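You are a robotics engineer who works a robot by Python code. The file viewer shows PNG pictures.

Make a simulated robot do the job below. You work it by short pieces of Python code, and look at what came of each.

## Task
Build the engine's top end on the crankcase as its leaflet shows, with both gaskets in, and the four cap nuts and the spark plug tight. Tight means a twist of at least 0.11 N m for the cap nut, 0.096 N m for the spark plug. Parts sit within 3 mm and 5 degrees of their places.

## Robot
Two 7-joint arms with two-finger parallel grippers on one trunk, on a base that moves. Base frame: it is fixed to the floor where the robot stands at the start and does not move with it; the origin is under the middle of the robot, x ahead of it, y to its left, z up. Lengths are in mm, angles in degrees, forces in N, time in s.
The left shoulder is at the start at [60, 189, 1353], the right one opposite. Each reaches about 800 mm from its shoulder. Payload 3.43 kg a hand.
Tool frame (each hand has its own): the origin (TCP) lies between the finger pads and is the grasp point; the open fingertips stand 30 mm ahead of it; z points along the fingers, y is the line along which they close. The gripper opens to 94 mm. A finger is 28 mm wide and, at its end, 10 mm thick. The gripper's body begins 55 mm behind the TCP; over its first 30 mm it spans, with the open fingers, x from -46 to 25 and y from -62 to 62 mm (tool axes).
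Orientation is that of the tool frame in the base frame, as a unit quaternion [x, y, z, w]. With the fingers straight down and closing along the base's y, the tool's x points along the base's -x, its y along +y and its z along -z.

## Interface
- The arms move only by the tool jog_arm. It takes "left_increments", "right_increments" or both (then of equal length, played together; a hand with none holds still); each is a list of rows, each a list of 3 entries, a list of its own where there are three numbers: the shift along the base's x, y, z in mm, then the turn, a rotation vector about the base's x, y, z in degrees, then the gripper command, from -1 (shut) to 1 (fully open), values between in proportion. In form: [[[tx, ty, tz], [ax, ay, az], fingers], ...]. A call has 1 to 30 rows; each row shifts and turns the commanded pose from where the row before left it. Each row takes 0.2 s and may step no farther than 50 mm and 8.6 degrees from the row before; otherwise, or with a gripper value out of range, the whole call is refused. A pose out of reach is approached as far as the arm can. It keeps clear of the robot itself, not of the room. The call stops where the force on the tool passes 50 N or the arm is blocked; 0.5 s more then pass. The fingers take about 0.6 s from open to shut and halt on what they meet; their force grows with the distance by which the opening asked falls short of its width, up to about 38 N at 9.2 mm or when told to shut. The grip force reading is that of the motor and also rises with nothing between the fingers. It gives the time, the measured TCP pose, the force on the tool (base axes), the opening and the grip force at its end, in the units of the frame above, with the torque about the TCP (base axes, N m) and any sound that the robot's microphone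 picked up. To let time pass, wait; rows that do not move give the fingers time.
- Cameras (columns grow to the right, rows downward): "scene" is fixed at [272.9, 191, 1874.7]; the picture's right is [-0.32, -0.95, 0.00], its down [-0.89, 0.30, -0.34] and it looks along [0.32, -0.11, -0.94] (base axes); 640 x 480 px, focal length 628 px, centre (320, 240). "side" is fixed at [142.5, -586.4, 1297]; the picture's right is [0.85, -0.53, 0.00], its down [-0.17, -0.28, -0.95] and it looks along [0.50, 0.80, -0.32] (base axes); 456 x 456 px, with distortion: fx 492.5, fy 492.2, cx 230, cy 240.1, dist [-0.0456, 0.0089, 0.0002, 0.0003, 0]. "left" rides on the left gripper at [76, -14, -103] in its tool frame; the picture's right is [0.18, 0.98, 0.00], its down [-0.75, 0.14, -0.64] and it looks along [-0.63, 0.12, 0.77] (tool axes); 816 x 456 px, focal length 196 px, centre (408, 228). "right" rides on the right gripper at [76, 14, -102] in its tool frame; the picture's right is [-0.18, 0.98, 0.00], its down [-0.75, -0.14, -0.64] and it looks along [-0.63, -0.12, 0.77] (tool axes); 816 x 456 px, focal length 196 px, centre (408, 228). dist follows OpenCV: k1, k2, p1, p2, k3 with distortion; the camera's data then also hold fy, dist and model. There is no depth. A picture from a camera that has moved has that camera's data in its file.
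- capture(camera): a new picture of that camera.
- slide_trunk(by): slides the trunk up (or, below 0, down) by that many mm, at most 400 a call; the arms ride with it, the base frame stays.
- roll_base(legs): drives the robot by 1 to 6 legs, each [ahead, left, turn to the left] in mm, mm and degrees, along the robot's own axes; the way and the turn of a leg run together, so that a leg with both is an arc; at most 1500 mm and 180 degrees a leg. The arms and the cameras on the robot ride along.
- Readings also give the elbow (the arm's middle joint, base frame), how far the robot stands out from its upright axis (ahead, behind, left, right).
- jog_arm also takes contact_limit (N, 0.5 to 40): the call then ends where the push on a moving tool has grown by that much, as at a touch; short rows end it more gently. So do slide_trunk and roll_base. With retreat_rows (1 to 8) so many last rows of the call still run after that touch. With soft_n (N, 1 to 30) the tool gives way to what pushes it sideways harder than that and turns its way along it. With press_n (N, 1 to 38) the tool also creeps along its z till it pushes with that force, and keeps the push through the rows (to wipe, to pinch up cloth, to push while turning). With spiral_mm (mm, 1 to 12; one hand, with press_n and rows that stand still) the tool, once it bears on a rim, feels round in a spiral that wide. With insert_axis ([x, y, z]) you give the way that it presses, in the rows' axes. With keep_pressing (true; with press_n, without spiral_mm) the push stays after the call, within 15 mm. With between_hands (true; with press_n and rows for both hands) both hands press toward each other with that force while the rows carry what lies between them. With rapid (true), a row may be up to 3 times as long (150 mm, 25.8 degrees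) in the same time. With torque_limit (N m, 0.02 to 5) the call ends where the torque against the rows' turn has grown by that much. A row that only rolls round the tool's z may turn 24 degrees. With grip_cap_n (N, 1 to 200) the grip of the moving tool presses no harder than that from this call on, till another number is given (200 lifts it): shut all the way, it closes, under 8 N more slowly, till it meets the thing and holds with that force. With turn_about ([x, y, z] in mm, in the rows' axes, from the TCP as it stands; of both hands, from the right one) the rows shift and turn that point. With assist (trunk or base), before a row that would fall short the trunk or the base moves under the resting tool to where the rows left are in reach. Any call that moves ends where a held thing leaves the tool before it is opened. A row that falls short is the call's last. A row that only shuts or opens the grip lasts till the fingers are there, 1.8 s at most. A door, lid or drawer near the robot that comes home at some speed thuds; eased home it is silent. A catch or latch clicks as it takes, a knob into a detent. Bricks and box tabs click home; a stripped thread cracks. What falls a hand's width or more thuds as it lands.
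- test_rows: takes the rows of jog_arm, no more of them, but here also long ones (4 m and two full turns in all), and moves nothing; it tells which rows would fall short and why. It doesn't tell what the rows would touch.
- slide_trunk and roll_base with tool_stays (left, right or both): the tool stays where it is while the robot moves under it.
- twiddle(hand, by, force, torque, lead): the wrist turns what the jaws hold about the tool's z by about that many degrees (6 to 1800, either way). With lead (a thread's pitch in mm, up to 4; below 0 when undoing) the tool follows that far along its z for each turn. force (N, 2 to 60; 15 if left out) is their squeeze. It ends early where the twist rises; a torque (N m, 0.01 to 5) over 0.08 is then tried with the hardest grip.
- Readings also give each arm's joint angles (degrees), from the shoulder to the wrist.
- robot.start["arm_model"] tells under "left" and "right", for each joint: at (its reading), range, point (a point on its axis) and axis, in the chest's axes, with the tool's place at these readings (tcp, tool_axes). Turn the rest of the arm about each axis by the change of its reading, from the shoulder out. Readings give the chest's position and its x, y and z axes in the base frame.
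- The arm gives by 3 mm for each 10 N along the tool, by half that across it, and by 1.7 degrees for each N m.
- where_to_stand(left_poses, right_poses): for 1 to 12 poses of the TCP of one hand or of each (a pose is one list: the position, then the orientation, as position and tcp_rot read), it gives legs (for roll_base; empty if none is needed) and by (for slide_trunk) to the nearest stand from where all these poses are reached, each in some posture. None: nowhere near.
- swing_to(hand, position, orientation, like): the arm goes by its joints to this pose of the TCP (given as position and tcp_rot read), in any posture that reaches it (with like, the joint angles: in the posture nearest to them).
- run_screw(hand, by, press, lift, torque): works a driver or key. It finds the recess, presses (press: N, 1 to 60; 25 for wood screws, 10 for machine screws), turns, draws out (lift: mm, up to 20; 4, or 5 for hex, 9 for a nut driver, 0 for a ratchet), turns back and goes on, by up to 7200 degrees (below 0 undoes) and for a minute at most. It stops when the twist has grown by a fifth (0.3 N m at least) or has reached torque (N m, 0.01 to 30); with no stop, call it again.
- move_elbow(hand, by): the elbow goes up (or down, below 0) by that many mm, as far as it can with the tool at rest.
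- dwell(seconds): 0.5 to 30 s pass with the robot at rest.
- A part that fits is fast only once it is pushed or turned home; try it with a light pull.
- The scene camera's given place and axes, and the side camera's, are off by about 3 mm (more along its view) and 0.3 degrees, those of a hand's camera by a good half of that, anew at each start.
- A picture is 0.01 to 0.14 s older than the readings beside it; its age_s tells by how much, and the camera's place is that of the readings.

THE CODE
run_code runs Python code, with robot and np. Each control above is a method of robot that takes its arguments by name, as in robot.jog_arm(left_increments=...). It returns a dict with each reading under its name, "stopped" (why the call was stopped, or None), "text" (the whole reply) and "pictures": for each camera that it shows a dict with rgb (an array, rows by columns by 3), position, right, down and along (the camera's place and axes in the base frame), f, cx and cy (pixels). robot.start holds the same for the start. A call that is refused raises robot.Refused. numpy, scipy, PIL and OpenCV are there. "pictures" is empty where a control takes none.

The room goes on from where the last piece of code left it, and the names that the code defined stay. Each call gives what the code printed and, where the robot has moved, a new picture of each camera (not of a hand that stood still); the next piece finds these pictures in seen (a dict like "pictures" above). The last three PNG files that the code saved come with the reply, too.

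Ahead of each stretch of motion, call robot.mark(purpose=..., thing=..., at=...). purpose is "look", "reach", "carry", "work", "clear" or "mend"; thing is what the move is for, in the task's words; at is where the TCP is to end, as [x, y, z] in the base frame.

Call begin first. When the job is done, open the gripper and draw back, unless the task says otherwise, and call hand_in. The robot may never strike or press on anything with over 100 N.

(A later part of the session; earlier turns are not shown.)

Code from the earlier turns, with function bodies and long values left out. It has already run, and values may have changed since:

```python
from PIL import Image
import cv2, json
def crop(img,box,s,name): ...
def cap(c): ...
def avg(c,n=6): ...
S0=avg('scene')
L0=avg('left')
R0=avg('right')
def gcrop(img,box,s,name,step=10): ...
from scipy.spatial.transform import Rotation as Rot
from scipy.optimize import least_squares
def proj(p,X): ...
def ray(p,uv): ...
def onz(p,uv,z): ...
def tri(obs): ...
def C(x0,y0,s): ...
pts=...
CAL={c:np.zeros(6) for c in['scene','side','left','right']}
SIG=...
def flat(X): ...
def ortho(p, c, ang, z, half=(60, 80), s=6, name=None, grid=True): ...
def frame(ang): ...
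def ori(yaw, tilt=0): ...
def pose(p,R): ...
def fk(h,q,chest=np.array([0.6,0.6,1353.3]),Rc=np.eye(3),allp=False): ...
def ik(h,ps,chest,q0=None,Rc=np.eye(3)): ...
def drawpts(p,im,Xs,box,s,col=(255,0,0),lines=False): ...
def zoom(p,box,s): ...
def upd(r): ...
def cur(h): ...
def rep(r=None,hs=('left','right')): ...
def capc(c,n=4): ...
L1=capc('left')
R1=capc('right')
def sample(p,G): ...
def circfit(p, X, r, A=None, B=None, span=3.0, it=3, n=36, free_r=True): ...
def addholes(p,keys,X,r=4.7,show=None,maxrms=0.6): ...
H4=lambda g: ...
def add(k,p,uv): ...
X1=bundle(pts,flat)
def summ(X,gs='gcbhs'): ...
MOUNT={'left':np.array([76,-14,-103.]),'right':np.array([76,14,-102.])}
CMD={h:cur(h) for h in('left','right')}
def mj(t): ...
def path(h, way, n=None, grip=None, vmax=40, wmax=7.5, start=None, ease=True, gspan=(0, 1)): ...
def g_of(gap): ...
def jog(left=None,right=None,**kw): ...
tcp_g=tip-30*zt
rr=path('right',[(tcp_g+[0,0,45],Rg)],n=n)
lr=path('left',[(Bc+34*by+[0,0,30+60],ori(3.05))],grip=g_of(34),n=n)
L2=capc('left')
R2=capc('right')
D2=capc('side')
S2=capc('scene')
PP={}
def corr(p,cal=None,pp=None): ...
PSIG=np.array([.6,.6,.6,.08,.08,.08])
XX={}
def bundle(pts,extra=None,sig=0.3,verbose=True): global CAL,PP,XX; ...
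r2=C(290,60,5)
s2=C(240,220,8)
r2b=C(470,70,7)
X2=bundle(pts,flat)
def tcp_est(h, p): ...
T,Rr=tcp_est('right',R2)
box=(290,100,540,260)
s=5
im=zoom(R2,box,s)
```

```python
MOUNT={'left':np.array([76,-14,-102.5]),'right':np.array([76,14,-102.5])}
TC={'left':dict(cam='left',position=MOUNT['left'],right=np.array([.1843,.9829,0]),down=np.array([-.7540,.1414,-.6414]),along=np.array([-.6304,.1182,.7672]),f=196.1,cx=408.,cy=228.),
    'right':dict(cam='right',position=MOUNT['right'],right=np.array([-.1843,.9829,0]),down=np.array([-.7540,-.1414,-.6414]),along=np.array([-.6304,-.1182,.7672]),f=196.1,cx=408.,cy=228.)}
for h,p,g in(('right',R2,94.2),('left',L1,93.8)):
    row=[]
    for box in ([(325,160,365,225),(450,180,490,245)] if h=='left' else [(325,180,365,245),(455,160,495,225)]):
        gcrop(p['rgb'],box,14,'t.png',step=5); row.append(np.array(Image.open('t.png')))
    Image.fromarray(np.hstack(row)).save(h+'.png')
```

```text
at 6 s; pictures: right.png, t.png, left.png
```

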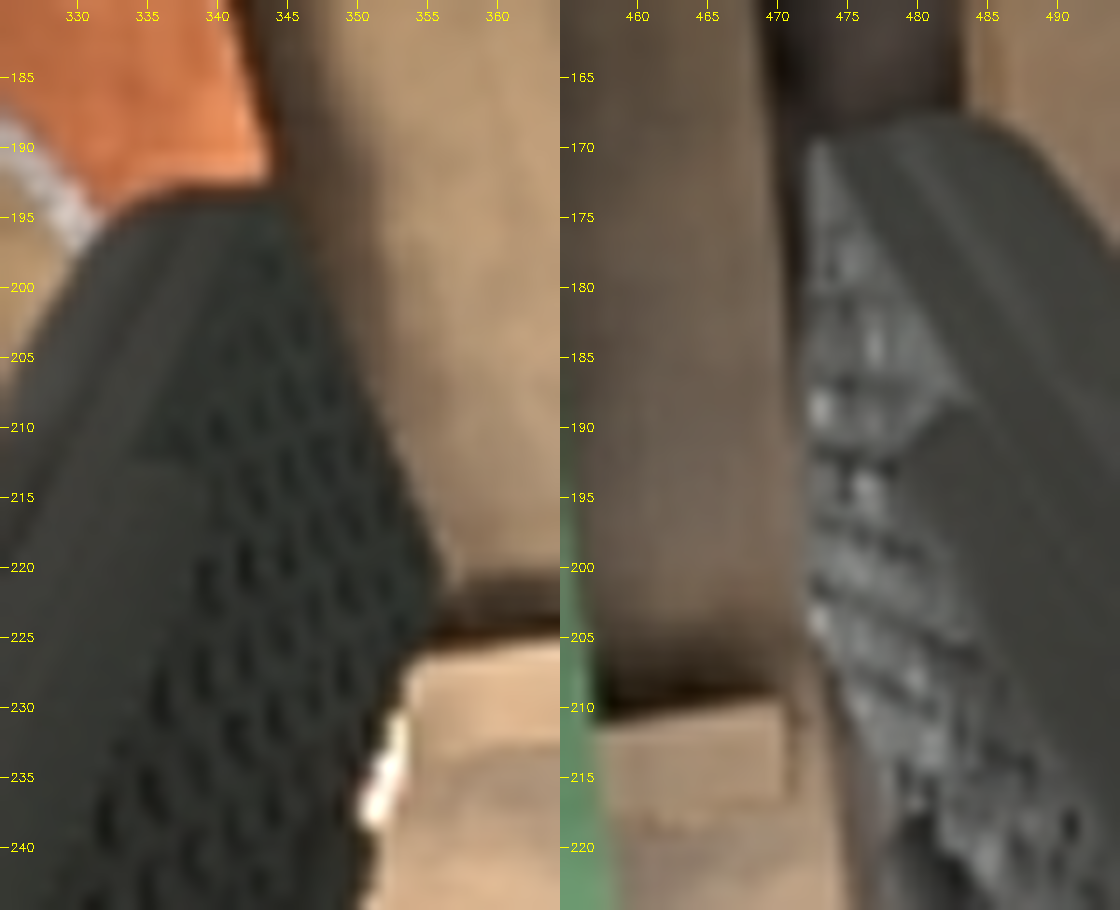

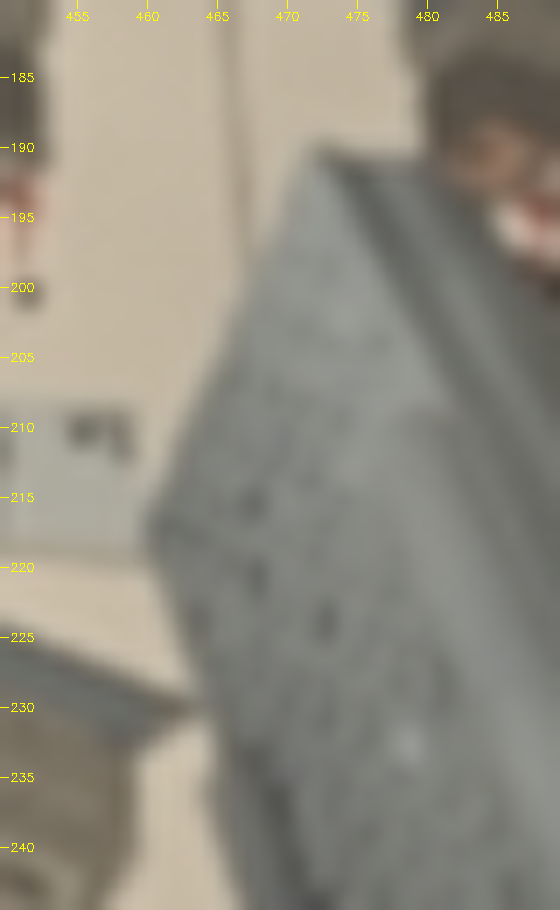

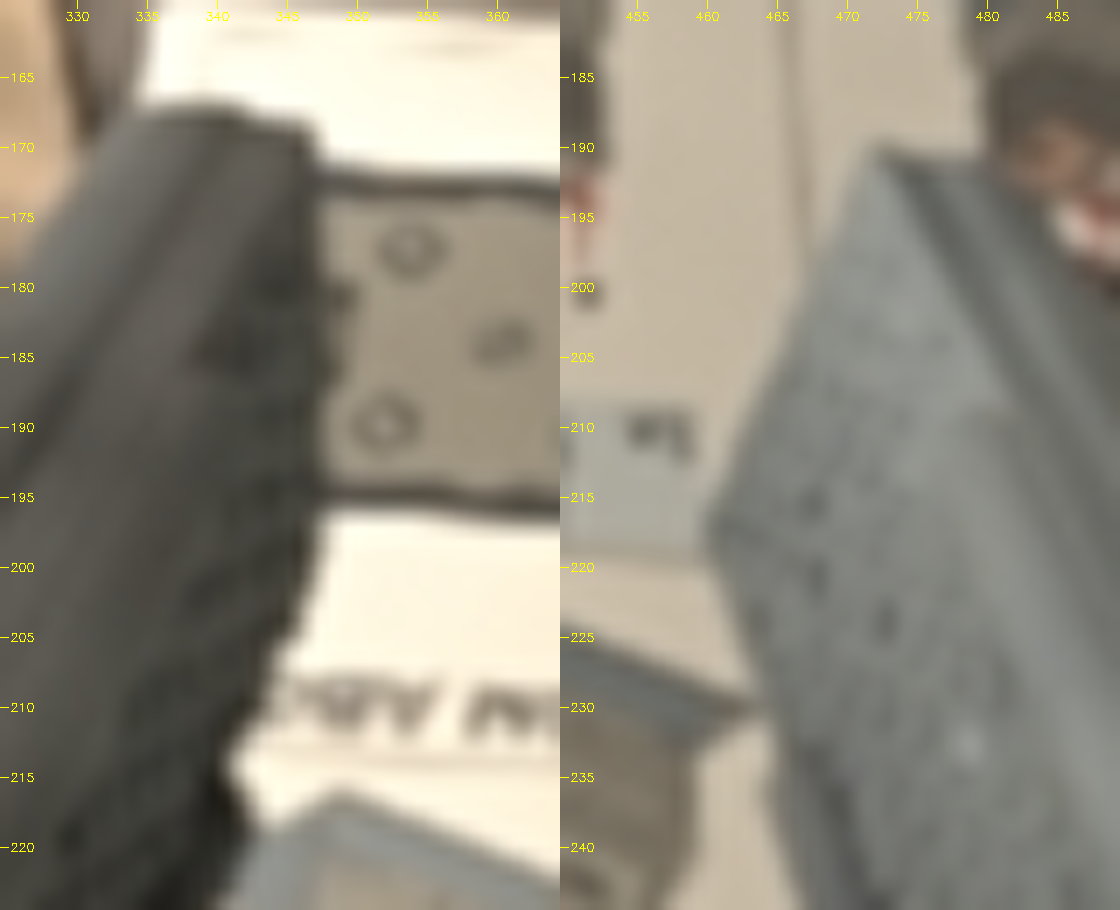

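```python
FT={'right':(47.1,np.array([[325+281/14,180+183/14],[325+447/14,180+590/14],[455+252/14,160+140/14],[455+246/14,160+635/14]])),
    'left':(46.9,np.array([[325+315/14,160+125/14],[325+322/14,160+560/14],[450+315/14,180+142/14],[450+140/14,180+535/14]]))}
def ftres(cal):
    r=[]
    for h,(g,uv) in FT.items():
        X=np.array([[13.8,-g,30],[-13.8,-g,30],[13.8,g,30],[-13.8,g,30]])
        r+=list((proj(corr(TC[h],cal,{}),X)-uv).ravel()/0.6)
    return r
def cons(X,cal):
    r=flat(X); L=[]
    for g in 'gcbhs':
        a=[X[k] for k in H4(g)]
        L+=[np.linalg.norm(a[i]-a[i-1]) for i in range(4)]+[np.linalg.norm(a[0]-a[2])/2**.5,np.linalg.norm(a[1]-a[3])/2**.5]
    L=np.array(L); r+=list((L-L.mean())/0.08)
    return r+ftres(cal)
import inspect
def bundle(pts,extra=None,sig=0.3,verbose=True):
    global CAL,PP,XX
    keys=list(pts); cams=list(CAL)
    pics={id(o[0]):o[0] for k in keys for o in pts[k]}
    hp=[i for i,p in pics.items() if p['cam'] in('left','right')]
    x0=np.concatenate([CAL[c] for c in cams]+[PP.get(i,np.zeros(6)) for i in hp]+[XX[k] if k in XX else tri([(corr(o[0]),o[1]) for o in pts[k]])[0] for k in keys])
    o1=24+6*len(hp)
    obs={i:([j for j,k in enumerate(keys) for o in pts[k] if id(o[0])==i],np.array([o[1] for k in keys for o in pts[k] if id(o[0])==i]),np.array([(o[2] if len(o)>2 else sig) for k in keys for o in pts[k] if id(o[0])==i])) for i in pics}
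    def un(x): return {c:x[6*i:6*i+6] for i,c in enumerate(cams)},{i:x[24+6*j:30+6*j] for j,i in enumerate(hp)},x[o1:].reshape(-1,3)
    def f(x):
        cal,pp,X=un(x); r=[cal[c]/SIG[c] for c in cams]+[pp[i]/PSIG for i in hp]
        for i,p in pics.items():
            js,uv,sg=obs[i]; r.append(((proj(corr(p,cal,pp),X[js])-uv)/sg[:,None]).ravel())
        if extra: r.append(np.array(extra(dict(zip(keys,X)),cal)))
        return np.concatenate(r)
    s=least_squares(f,x0,loss='soft_l1',f_scale=2.0,max_nfev=40)
    CAL,pp,X=un(s.x); PP.update(pp); X=dict(zip(keys,X)); XX.update(X)
    for c in cams: print(c,CAL[c])
    print('pic noise',[(pics[i]['cam'][0],np.round(pp[i],2).tolist()) for i in hp])
    if verbose:
        for k in keys: print(k,X[k],[(o[0]['cam'][:2],np.round(proj(corr(o[0]),X[k])[0]-o[1],1).tolist()) for o in pts[k]])
    return X
for c in('left','right'): SIG[c]=[1.5,1.5,3,.17,.17,.17]
for c in('scene','side'): SIG[c]=[3,3,6,.3,.3,.3]
print(np.array(ftres(CAL))*0.6)
X2=bundle(pts,cons,verbose=False); summ(X2); print(np.array(ftres(CAL))*0.6)
print({k:X2[k] for k in('board_fr','piston','sb_nearR','plug_top')})
```

```text
[-0.14 -0.92  0.73 -1.61 -0.9  -0.15 -1.12 -2.54  1.25  0.78  0.98  1.51 -1.92  0.69 -1.6   0.23]
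scene [-6.04  1.66  5.03 -0.18 -0.07 -0.04]
side [ 0.26  0.68  7.68 -0.08  0.09  0.12]
left [-0.65 -0.31 -3.15 -0.   -0.1   0.03]
right [-0.62 -3.21  1.68  0.04 -0.14  0.19]
pic noise [('r', [0.27, 0.77, -0.27, -0.08, -0.02, 0.02]), ('r', [0.99, 0.22, -0.09, 0.01, 0.01, 0.09]), ('r', [-0.16, -0.6, 0.52, 0.03, 0.03, -0.05]), ('l', [0.04, 0.1, -0.47, 0.01, -0.0, -0.01]), ('l', [0.31, -0.59, -0.26, 0.01, 0.01, 0.02]), ('l', [-0.2, -0.29, -0.09, 0.02, -0.01, 0.0])]
g [652.72 -56.51 835.98] [61.8, 61.8, 61.8, 61.8] 6.48 6.46
c [546.74 -88.27 836.06] [61.8, 61.9, 61.9, 61.8] 8.66 8.64
b [459.93 339.83 883.77] [61.8, 61.9, 61.9, 61.8] 3.03 3.04
h [615.86 301.12 852.03] [61.9, 61.8, 61.8, 61.9] 6.28 6.29
s [ 540.28  141.63 1034.65] [61.9, 61.9, 61.8, 61.8] 6.56 6.54
[-0.89  0.16  0.24 -0.34  0.02  0.54 -0.27 -1.53  0.45 -0.25  0.3   1.12 -0.55 -0.03 -0.52  0.03]
{'board_fr': array([ 721.52, -131.45,  823.2 ]), 'piston': array([539.38, 141.51, 977.78]), 'sb_nearR': array([513.13, 107.63, 921.93]), 'plug_top': array([ 779.71, -105.21,  892.48])}
at 6 s; pictures: none, as the robot has not moved
```

```python
def true_tcp(h,p):
    # TCP consistent with the fitted pose of this hand picture
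    T,Rr=p[h+'_pose']; q=corr(p); t=corr(TC[h],None,{})
    Rw=np.stack([q['right'],q['down'],q['along']],1)@np.stack([t['right'],t['down'],t['along']],1).T
    return q['position']-Rw@t['position'],Rot.from_matrix(Rw)
Tt,Rt=true_tcp('right',R2); print(Tt,cur('right')[0],np.degrees((Rt*cur('right')[1].inv()).as_rotvec()))
def sync(h,T,R=None): CMD[h]=(np.array(T,float),R if R is not None else cur(h)[1])
sync('right',(2*Tt+cur('right')[0])/3)
Gc=np.mean([X2[k] for k in H4('g')],0); gx,gy=frame(6.47); Rg=ori(6.47-90,30); zt=Rg.apply([0,0,1])
tcp_g=Gc-23.5*gy+[0,0,-0.5]-30*zt
robot.mark(purpose='reach',thing='green base gasket',at=tcp_g.tolist())
p0=CMD['right'][0]
r=jog(right=path('right',[(tcp_g+[0,0,18],Rg),(tcp_g,Rg)],vmax=10),contact_limit=5)
R3=capc('right');D3=capc('side')
gcrop(R3['rgb'],(290,80,540,280),5,'a.png'); gcrop(D3['rgb'],(280,310,400,410),9,'b.png')
```

```text
[657.71 -95.31 906.37] [657.8 -94.  906.9] [-0.11 -0.11  0.1 ]
right cmd [657.05 -94.77 861.46] meas-cmd [-0.25  0.47 -0.26] [-0.02 -0.27 -0.16]
stopped: None | sound: {}
right [656.8 -94.3 861.2] yaw -83.69 z [-0.0509, 0.4966, -0.8665] F [-0.8, 0.1, -0.1] T [0.04, 0.0, -0.02] gap 94.2 0.1 q [4.1, 80.8, 23.4, 64.8, 63.1, 33.5, 19.3]
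right joints allow a turn about the tool's z of: [150.0, -210.0]
at 8 s; pictures: scene, right, side, a.png, b.png
```

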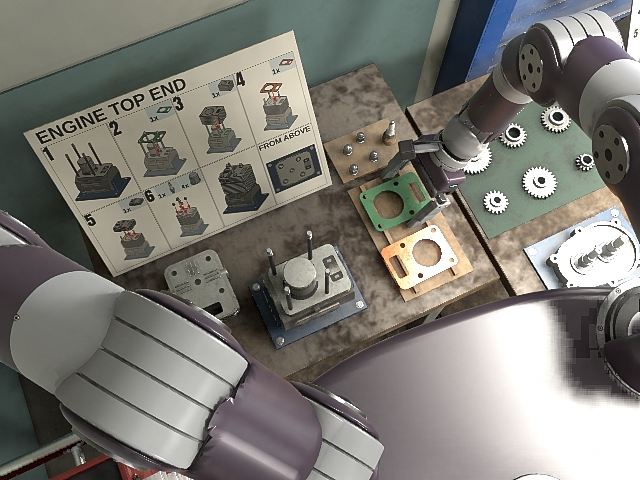

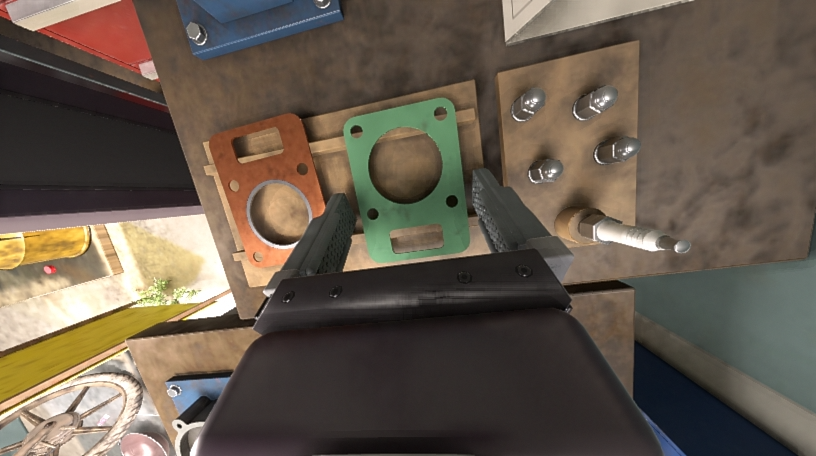

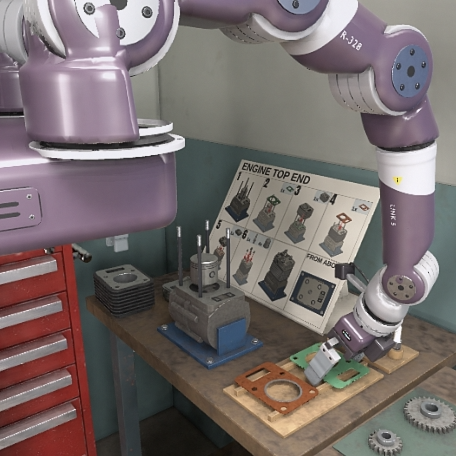

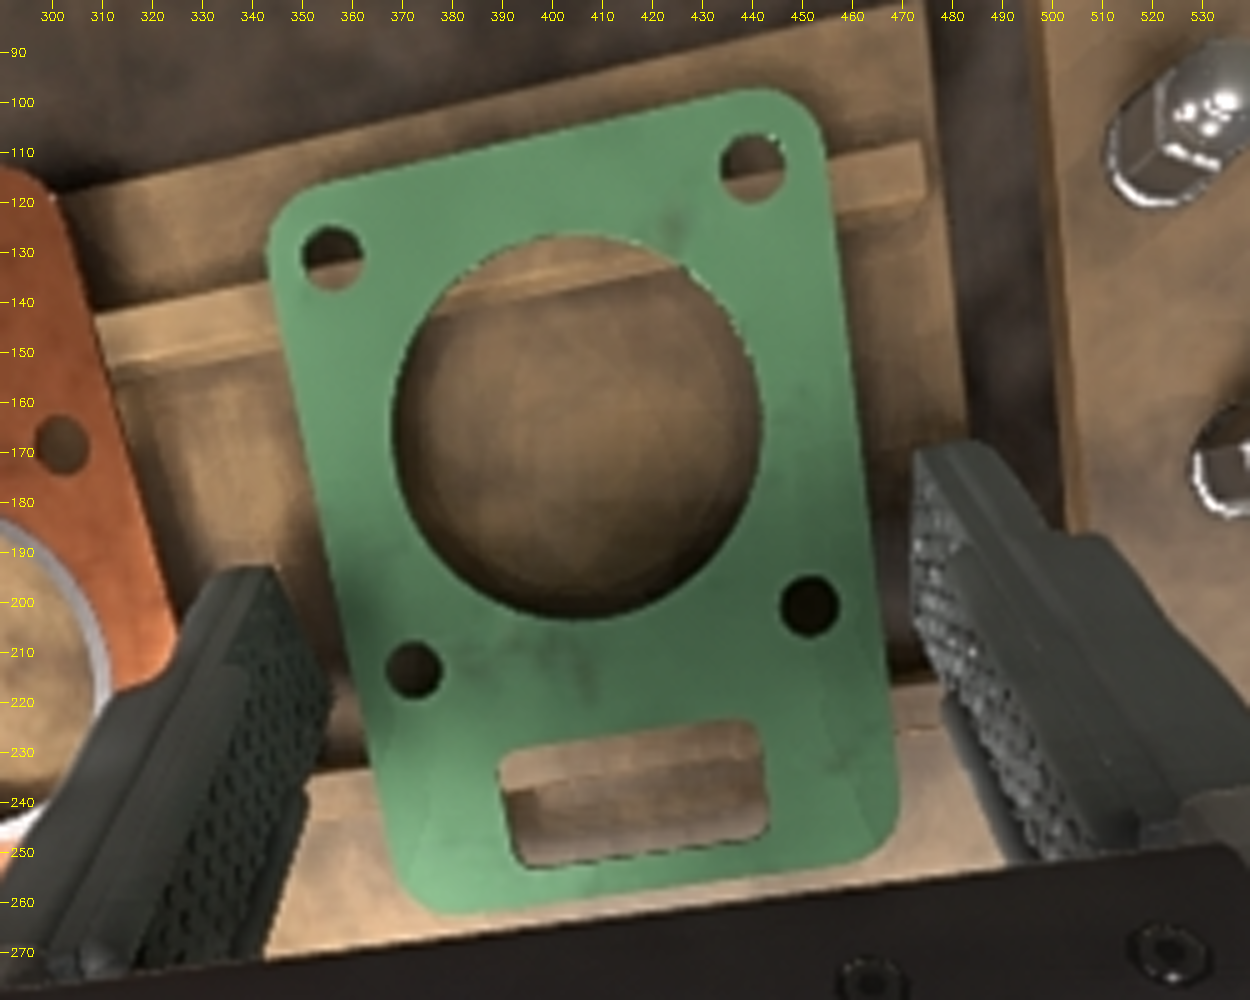

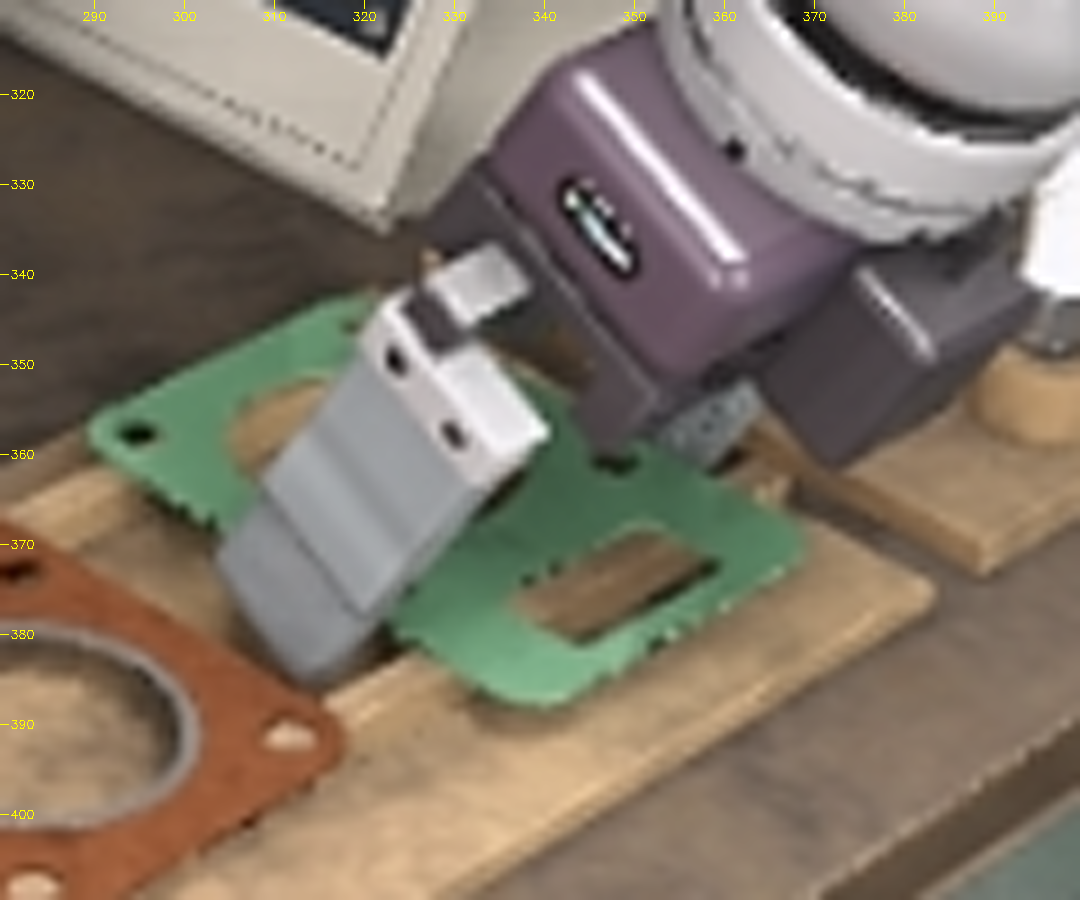

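```python
from scipy.ndimage import map_coordinates, gaussian_filter1d
A2=30.92
def circ(c,r,n,out=1):
    t=np.arange(n)*2*np.pi/n; N=np.stack([np.cos(t),np.sin(t)],1); return np.array(c)+r*N,N*out
def seg(a,b,nrm,n): return np.linspace(a,b,n),np.tile(np.array(nrm,float),(n,1))
def model(hw=41,u0=-72,u1=41,rb=27.3,rh=4.5,win=(-66,-46,21)):
    # points (x,u), normals out of the material, group ids
    G=[seg((hw,u0+12),(hw,u1-12),(1,0),20),seg((-hw,u0+12),(-hw,u1-12),(-1,0),20),seg((-hw+12,u1),(hw-12,u1),(0,1),14),seg((-hw+12,u0),(hw-12,u0),(0,-1),14),
       circ((0,0),rb,48,-1)]+[circ((a*A2,b*A2),rh,16,-1) for a,b in((-1,-1),(1,-1),(1,1),(-1,1))]+\
      [seg((-win[2]+5,win[0]),(win[2]-5,win[0]),(0,1),8),seg((-win[2]+5,win[1]),(win[2]-5,win[1]),(0,-1),8),seg((win[2],win[0]+5),(win[2],win[1]-5),(-1,0),4),seg((-win[2],win[0]+5),(-win[2],win[1]-5),(1,0),4)]
    P=np.vstack([g[0] for g in G]);N=np.vstack([g[1] for g in G]);I=np.concatenate([[i]*len(g[0]) for i,g in enumerate(G)])
    z=np.zeros((len(P),1)); return np.hstack([P,z]),np.hstack([N,z]),I
def chan(p,kind):
    im=p['rgb'].astype(float)
    return {'green':im[...,1]-im[...,0],'copper':im[...,0]-im[...,1],'bright':im.mean(2)}[kind]
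def edges(q,ch,M,t,R,span=2.5,mins=8):
    P,N,I=M; ds=np.linspace(-span,span,41)
    W=t+R.apply((P[:,None,:]+N[:,None,:]*ds[None,:,None]).reshape(-1,3))
    uv=proj(q,W)-0.5
    v=map_coordinates(ch,[uv[:,1],uv[:,0]],order=1,mode='nearest').reshape(len(P),-1)
    g=-np.gradient(gaussian_filter1d(v,2,axis=1),axis=1)
    w=np.clip(g-0.4*g.max(1,keepdims=True),0,None); d=(w*ds).sum(1)/(w.sum(1)+1e-9)
    s=v[:,:6].mean(1)-v[:,-6:].mean(1)
    inside=(uv.reshape(len(P),-1,2)>0).all((1,2))&(uv.reshape(len(P),-1,2)<np.array(ch.shape[::-1])-1).all((1,2))
    return d,(s>mins)&inside&(g.max(1)>0)
def fitplanar(q,rgbp,kind,M,t,R,spans=(3,2,1.8),mins=8,mask=None,prior=None,name=None,box=None):
    ch=chan(rgbp,kind); P,N,I=M; t=np.array(t,float); t0,R0_=t.copy(),R
    for sp in spans:
        d,ok=edges(q,ch,M,t,R,sp,mins)
        uv=proj(q,t+R.apply(P+N*d[:,None]))
        if mask is not None: ok&=mask(uv,I)
        Tn=np.cross(N,[0,0,1]); tg=proj(q,t+R.apply(P+Tn*.1))-proj(q,t+R.apply(P)); nn=np.stack([-tg[:,1],tg[:,0]],1); nn/=np.linalg.norm(nn,axis=1)[:,None]
        sg=np.sign(((proj(q,t+R.apply(P+N*.1))-proj(q,t+R.apply(P)))*nn).sum(1))
        def f(x):
            R_=Rot.from_rotvec(np.radians(x[3:6]))*R; t_=t+x[:3]
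            r=(((proj(q,t_+R_.apply(P))-uv)*nn).sum(1)*sg+x[6])[ok]/0.25
            e=[x[6]/0.5]
            if prior is not None: e+=list(np.r_[t_-t0,np.degrees((R_*R0_.inv()).as_rotvec())]/prior)
            return np.r_[r,e]
        s=least_squares(f,np.zeros(7),loss='soft_l1')
        t=t+s.x[:3]; R=Rot.from_rotvec(np.radians(s.x[3:6]))*R
    d,ok2=edges(q,ch,M,t,R,spans[-1],mins); ok&=ok2
    print('fit n',ok.sum(),'rms px %.2f bias %.2f'%(np.sqrt(np.mean(s.fun[:ok.sum()]**2))*.25,s.x[6]),'groups',[round(float(np.median(d[ok&(I==i)])),2) if (ok&(I==i)).any() else None for i in range(I.max()+1)])
    if name:
        uv=proj(q,t+R.apply(P)); box=box or (max(0,int(uv[:,0].min()-25)),max(0,int(uv[:,1].min()-25)),int(uv[:,0].max()+25),int(uv[:,1].max()+25))
        sc=max(2,int(1000/max(box[2]-box[0],box[3]-box[1]))); im=zoom(rgbp,box,sc)
        for u,o in zip((uv-box[:2])*sc,ok): cv2.circle(im,(int(u[0]),int(u[1])),1,(255,255,0) if o else (255,0,0),-1)
        Image.fromarray(im).save(name)
    return t,R
def ypr(R):
    x=R.apply([1,0,0]); z=R.apply([0,0,1]); return 'yaw %.2f normal %s'%(np.degrees(np.arctan2(x[1],x[0])),np.round(np.degrees(z[:2]),2))
MG=model()
for p in(R2,R3):
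    t,R=fitplanar(corr(p),p,'green',MG,Gc,Rot.from_euler('z',6.47,degrees=True),name='a.png'); print(t,ypr(R))
Tt,Rt=true_tcp('right',R3); print(Tt)
print('tip corners in gasket frame',R.inv().apply(Tt+Rt.apply([[-14,-47,30],[14,-47,30],[-14,47,30],[14,47,30]])-t))
```

```text
fit n 204 rms px 0.24 bias 0.04 groups [0.06, 0.01, 0.06, 0.06, -0.23, 0.34, 0.29, 0.12, 0.3, 0.16, -0.07, 0.12, 0.15]
[652.73 -56.53 834.79] yaw 6.45 normal [ 0.44 -0.67]
fit n 204 rms px 0.28 bias 0.02 groups [0.1, 0.05, 0.01, -0.03, -0.22, 0.22, 0.26, 0.03, 0.14, 0.1, -0.14, 0.14, 0.19]
[655.37 -54.3  835.26] yaw 6.46 normal [ 0.41 -0.65]
[659.21 -92.7  861.71]
tip corners in gasket frame [[-47.33 -35.74  -6.57]
 [-47.41 -11.3    7.09]
 [ 46.67 -35.95  -5.65]
 [ 46.59 -11.5    8.01]]
at 8 s; pictures: a.png
```

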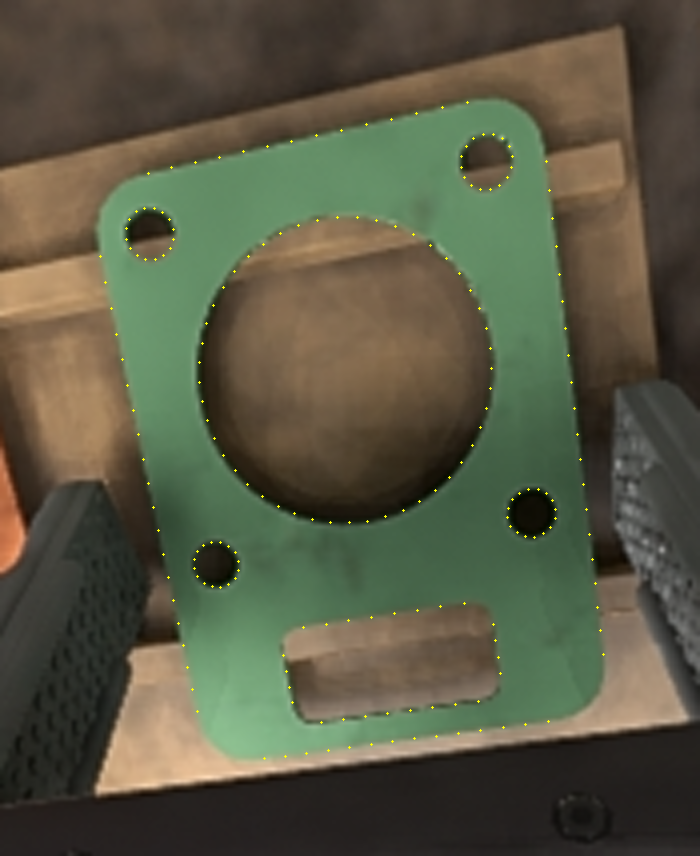

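```python
def fuse(p,T,Rr):
    h=p['cam']; 
    if 'raw' not in p: p['raw']=(p['position'].copy(),p['right'].copy(),p['down'].copy(),p['along'].copy())
    t=TC[h]; pos,a,b,c=p['raw']
    p['position']=(pos+T+Rr.apply(t['position']))/2
    for k,v in(('right',a),('down',b),('along',c)): p[k]=(v+Rr.apply(t[k]))/2
    p[h+'_pose']=(T,Rr)
for p in(L1,R1,L2,R2,R3): fuse(p,*p[p['cam']+'_pose'])
for p in(L0,R0): fuse(p,np.array(robot.start[p['cam']+'_position']),Rot.from_quat(robot.start[p['cam']+'_tcp_rot']))
def capc(c,n=4):
    p=avg(c,n); p['cam']=c
    for h in('left','right'): p[h+'_pose']=cur(h)
    if c in TC: fuse(p,*cur(c))
    KEEP.append(p)
    return p
KEEP=[]
for k,(a,b) in zip(H4('g'),((-1,-1),(1,-1),(1,1),(-1,1))): pass
t,R=fitplanar(corr(R3),R3,'green',MG,Gc+[1.3,1.1,0],Rot.from_euler('z',6.47,degrees=True))
for k,(a,b) in zip(H4('g'),((-1,-1),(1,-1),(1,1),(-1,1))): add(k,R3,proj(corr(R3),t+R.apply([a*A2,b*A2,0]))[0])
t,R=fitplanar(corr(R2),R2,'green',MG,Gc,Rot.from_euler('z',6.47,degrees=True))
for k,(a,b) in zip(H4('g'),((-1,-1),(1,-1),(1,1),(-1,1))): add(k,R2,proj(corr(R2),t+R.apply([a*A2,b*A2,0]))[0])
X2=bundle(pts,cons,verbose=False); summ(X2)
Z=[0,0,0]
r=jog(right=[[Z,Z,-1.0]],grip_cap_n=15)
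R4=capc('right')
tG,RG=fitplanar(corr(TC['right']),R4,'green',MG,Rt.inv().apply(Gc+[2.6,2.2,-0.7]-Tt),Rt.inv()*Rot.from_euler('z',6.47,degrees=True),name='a.png'); print(tG,ypr(Rg*RG))
```

```text
fit n 204 rms px 0.28 bias 0.02 groups [0.1, 0.05, 0.01, -0.03, -0.22, 0.22, 0.26, 0.03, 0.14, 0.1, -0.14, 0.14, 0.18]
fit n 204 rms px 0.24 bias 0.04 groups [0.06, 0.01, 0.06, 0.06, -0.23, 0.34, 0.29, 0.12, 0.3, 0.16, -0.07, 0.12, 0.15]
scene [-5.34  2.    5.   -0.16 -0.14 -0.11]
side [ 1.18  0.93  7.55 -0.08  0.03  0.1 ]
left [-0.76 -0.24 -3.19  0.01 -0.03 -0.03]
right [-0.73 -3.25  2.04  0.   -0.09  0.14]
pic noise [('r', [0.61, 0.72, 0.03, -0.08, -0.0, 0.02]), ('r', [-0.43, 0.74, -0.15, -0.03, -0.02, -0.01]), ('r', [1.2, 0.03, 0.33, 0.01, 0.02, 0.06]), ('r', [-0.15, -0.3, 0.28, 0.02, 0.03, -0.03]), ('l', [0.35, -0.09, -0.53, 0.01, 0.02, -0.02]), ('l', [0.12, -0.33, -0.25, 0.01, 0.0, 0.02]), ('l', [-0.07, -0.14, -0.04, 0.01, -0.0, -0.0])]
g [653.6  -55.97 835.13] [61.9, 61.9, 61.9, 61.9] 6.50 6.50
c [547.45 -87.88 835.28] [61.9, 61.9, 61.9, 61.9] 8.78 8.75
b [459.91 340.27 883.24] [61.9, 61.9, 61.9, 61.9] 3.09 3.10
h [616.03 301.83 851.48] [61.9, 61.9, 61.9, 61.9] 6.38 6.39
s [ 540.53  141.98 1034.18] [61.9, 61.9, 61.9, 61.9] 6.66 6.64
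right cmd [657.05 -94.77 861.46] meas-cmd [-0.55  0.37  0.34] [-0.29 -0.02 -0.18]
stopped: None | sound: {}
right [656.5 -94.4 861.8] yaw -83.71 z [-0.0544, 0.4926, -0.8686] F [0.1, -1.2, 0.3] T [0.01, -0.01, 0.01] gap 81.0 15.4 q [4.0, 80.8, 23.1, 64.9, 62.6, 33.5, 20.2]
right joints allow a turn about the tool's z of: [150.0, -210.0]
fit n 201 rms px 0.30 bias 0.00 groups [-0.0, -0.05, 0.01, 0.01, -0.22, 0.19, 0.27, 0.05, 0.17, 0.05, -0.14, 0.03, 0.16]
[19.77 -0.28 42.28] yaw 6.42 normal [ 0.29 -0.95]
at 9 s; pictures: scene, right, side, a.png
```

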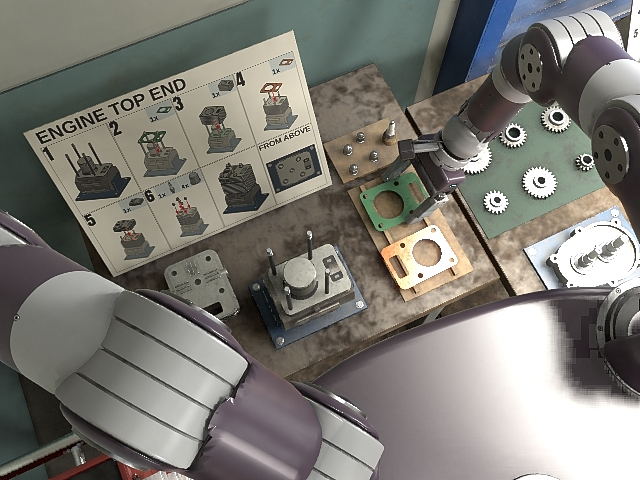

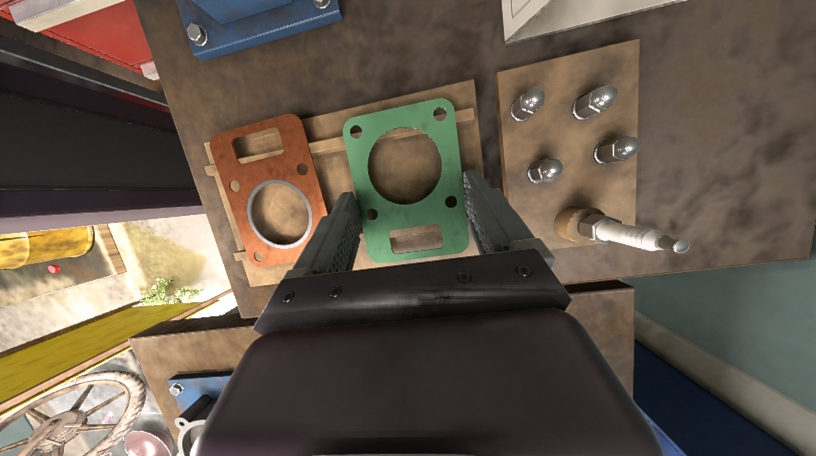

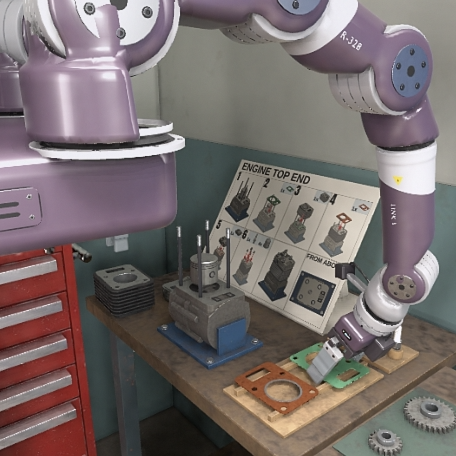

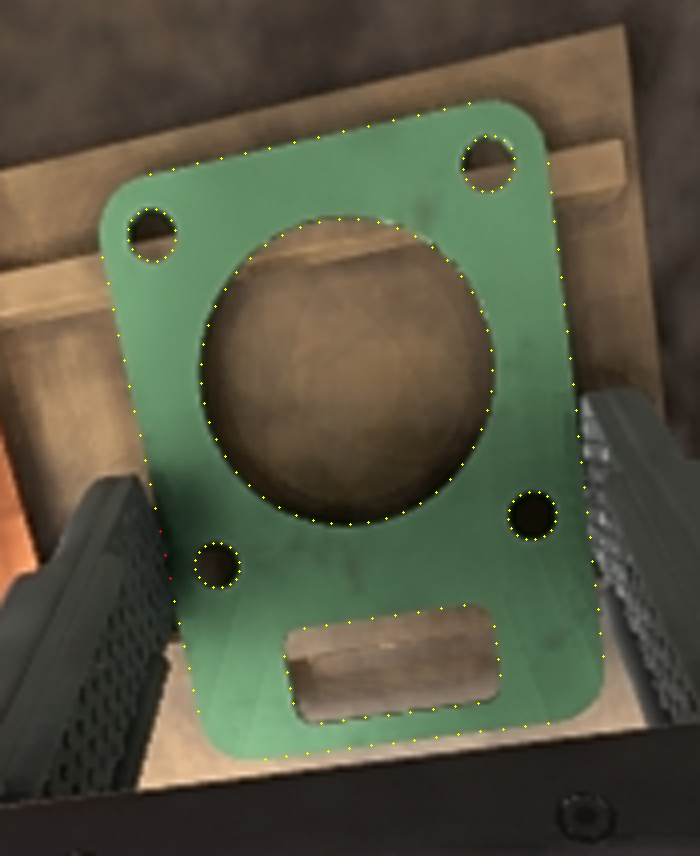

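```python
Ec=np.mean([X2[k] for k in H4('s')],0); EY=6.63; ex,ey=frame(EY); ZS=Ec[2]; ZD=X2['sb_nearR'][2]; print(Ec,ZD)
Re=ori(EY-90,30)
def tcp_for(c,R,t): return np.array(c,float)-R.apply(t)
p0=CMD['right'][0]; tgt=tcp_for(Ec+[0,0,12],Re,tG)
way=[(p0+[0,0,45],Rg),(tcp_for([615,5,1035],Re,tG),Re),(tcp_for([558,105,1066],Re,tG),Re),(tgt,Re)]
rr=path('right',way,vmax=32); print(len(rr),robot.test_rows(right_increments=rr)['text'])
robot.mark(purpose='carry',thing='green base gasket',at=tgt.tolist())
r=jog(right=rr)
R5=capc('right');D5=capc('side');S5=capc('scene')
tG,RG=fitplanar(corr(TC['right']),R5,'green',MG,tG,RG); print(tG,ypr(cur('right')[1]*RG))
gcrop(R5['rgb'],(310,80,510,280),6,'a.png'); gcrop(D5['rgb'],(150,170,280,310),8,'b.png')
```

```text
[ 540.53  141.98 1034.18] 921.3697820578884
14 every row is in reach
right cmd [ 545.22  104.01 1072.92] meas-cmd [ 0.18 -0.71 -0.12] [-0.29 -0.02 -0.34]
stopped: None | sound: {}
right [ 545.4  103.3 1072.8] yaw -83.71 z [-0.0544, 0.4926, -0.8686] F [-0.1, -0.5, 1.3] T [0.01, 0.07, 0.05] gap 81.0 15.4 q [-31.7, 30.6, 39.5, 99.6, 97.1, 26.9, 20.8]
right joints allow a turn about the tool's z of: [160.0, -230.0]
fit n 202 rms px 0.44 bias -0.23 groups [-0.17, -0.25, -0.07, 0.07, -0.44, -0.18, -0.32, 0.12, 0.2, 0.16, -0.88, -0.16, -0.09]
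[19.73 -0.37 42.06] yaw 6.24 normal [-0.22 -0.84]
at 13 s; pictures: scene, right, side, a.png, b.png
```

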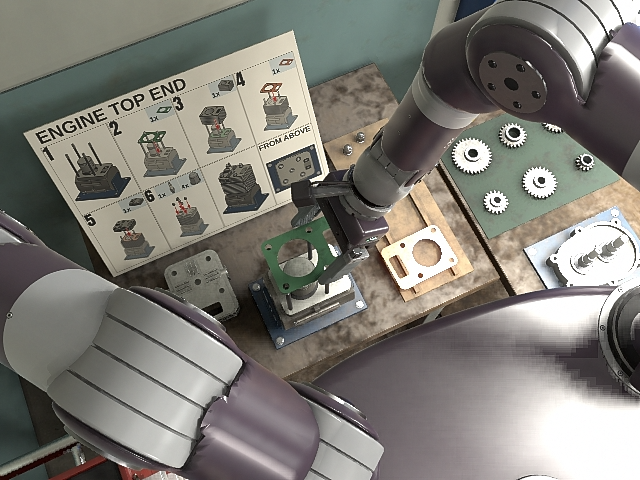

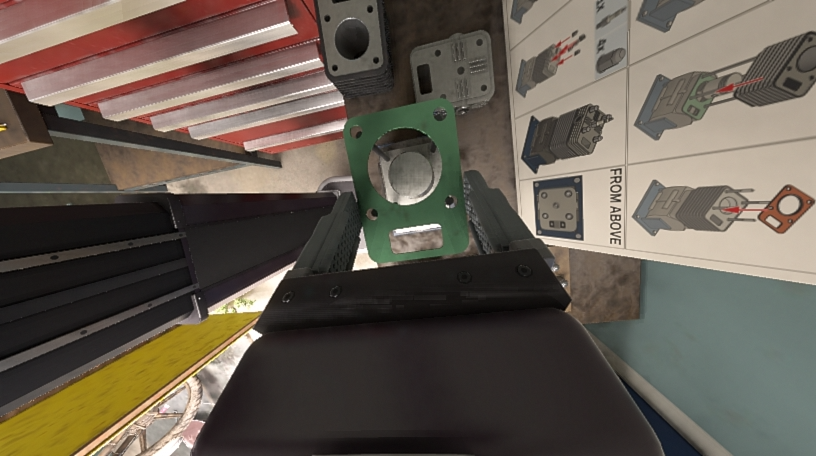

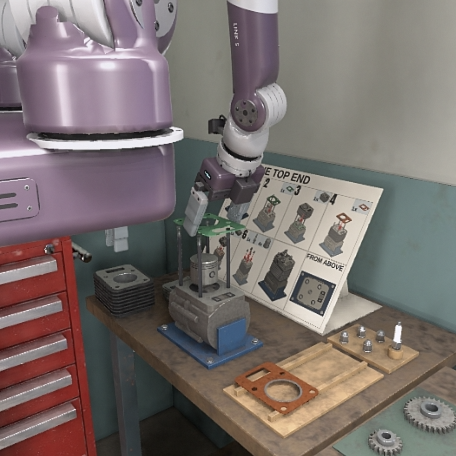

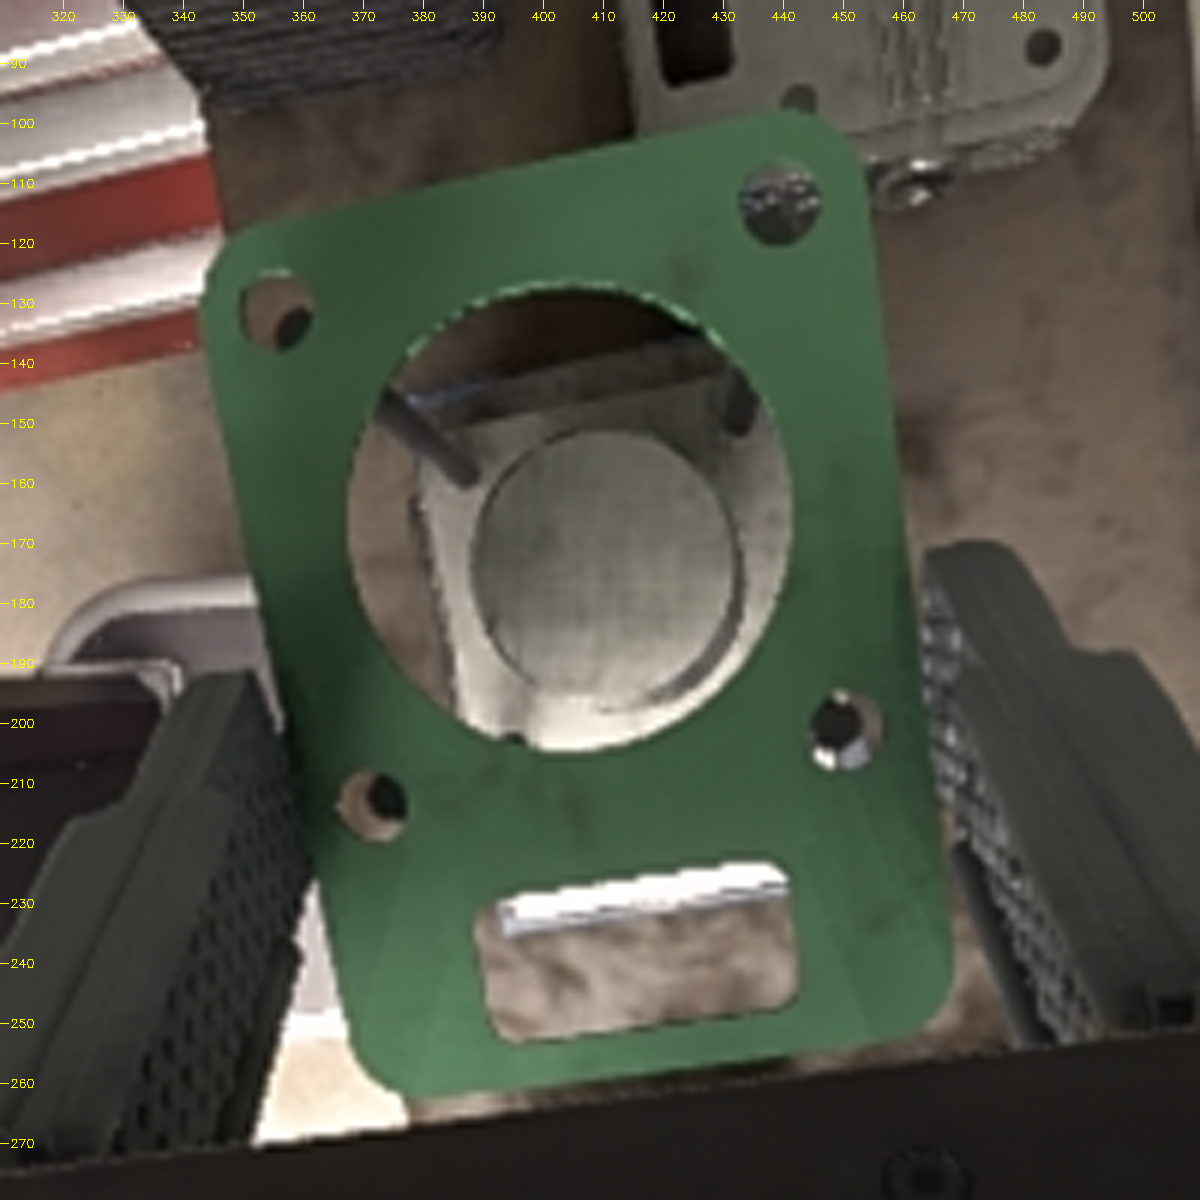

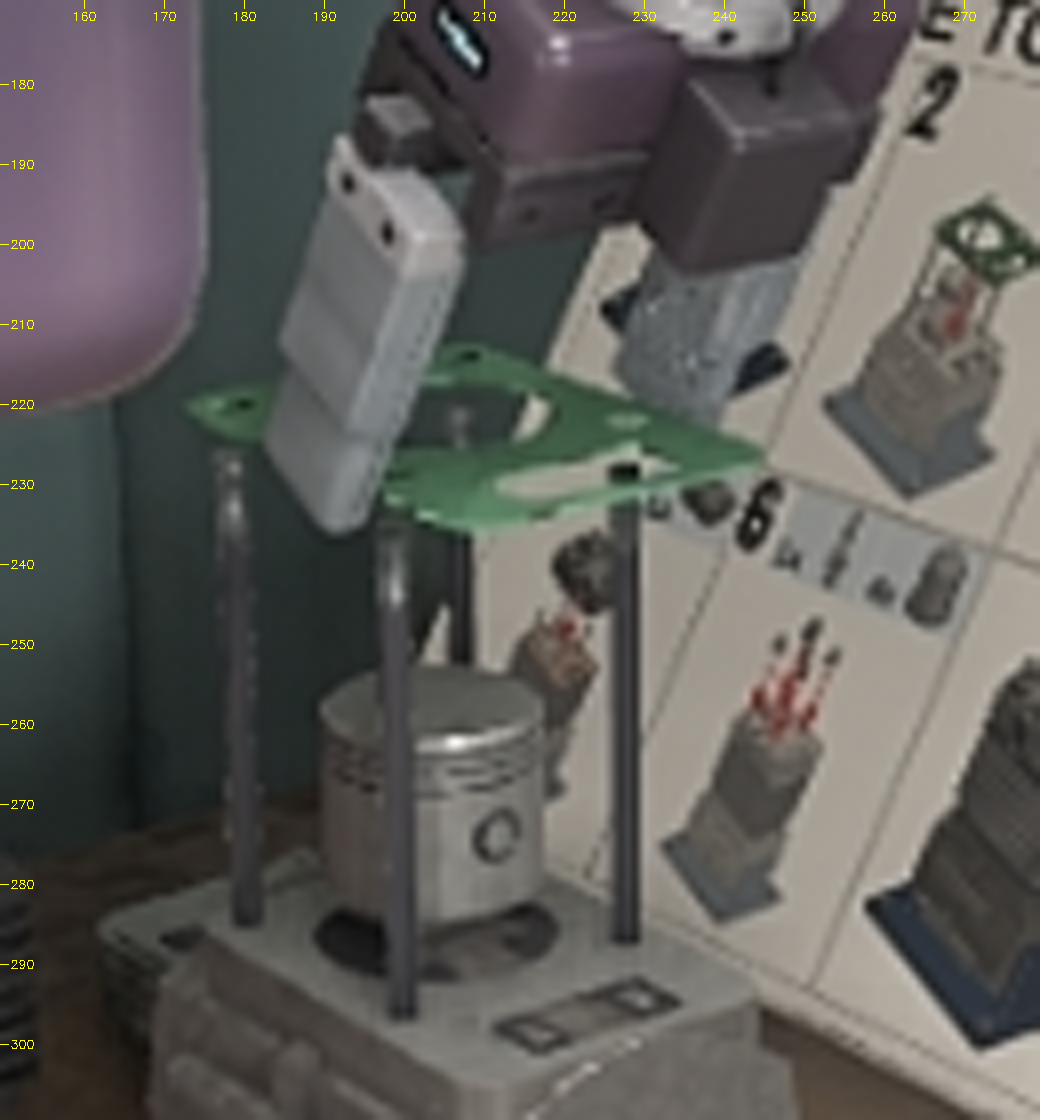

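```python
def ring(c,r,n=40):
    t=np.arange(n)*2*np.pi/n; return np.array(c)+np.stack([r*np.cos(t),r*np.sin(t),0*t],1)
def tiles(p,centres,draws,half=11,s=24,name='a.png',gain=1.0,q=None):
    q=q or corr(p); T=[]
    for c,dr in zip(centres,draws):
        u=proj(q,c)[0]; box=(int(u[0])-half,int(u[1])-half,int(u[0])+half,int(u[1])+half)
        im=np.clip(zoom(p,box,s)*gain,0,255).astype(np.uint8)
        for Xs,col in dr:
            for w in (proj(q,Xs)-box[:2])*s: cv2.circle(im,(int(w[0]),int(w[1])),1,col,-1)
        T.append(im)
    k=2 if len(T)==4 else len(T)
    Image.fromarray(np.vstack([np.hstack(T[i:i+k]) for i in range(0,len(T),k)])).save(name)
Tt,Rt=true_tcp('right',R5); cg=Tt+Rt.apply(tG); Rw=Rt*RG; print('gasket',cg,ypr(Rw),'studs',Ec)
SG={'nearR':(-1,-1),'farR':(1,-1),'farL':(1,1),'nearL':(-1,1)}
def stud(k,z=None): 
    a,b=SG[k]; X=Ec+a*A2*ex+b*A2*ey; X[2]=ZS if z is None else z; return X
ks=['nearL','farL','nearR','farR']
tiles(R5,[stud(k) for k in ks],[[(ring(stud(k),3.1),(255,255,0)),(ring(cg+Rw.apply([SG[k][0]*A2,SG[k][1]*A2,0]),4.4),(0,255,255))] for k in ks],gain=1.6)
im=R5['rgb'][0:290,490:816]; Image.fromarray(cv2.resize(np.rot90(im),None,fx=4,fy=4,interpolation=cv2.INTER_CUBIC)).save('b.png')
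gcrop(np.clip(R5['rgb']*1.7,0,255).astype(np.uint8),(305,0,510,125),7,'c.png')
```

```text
gasket [ 540.45  141.55 1046.08] yaw 6.24 normal [-0.23 -0.81] studs [ 540.53  141.98 1034.18]
at 13 s; pictures: a.png, b.png, c.png
```

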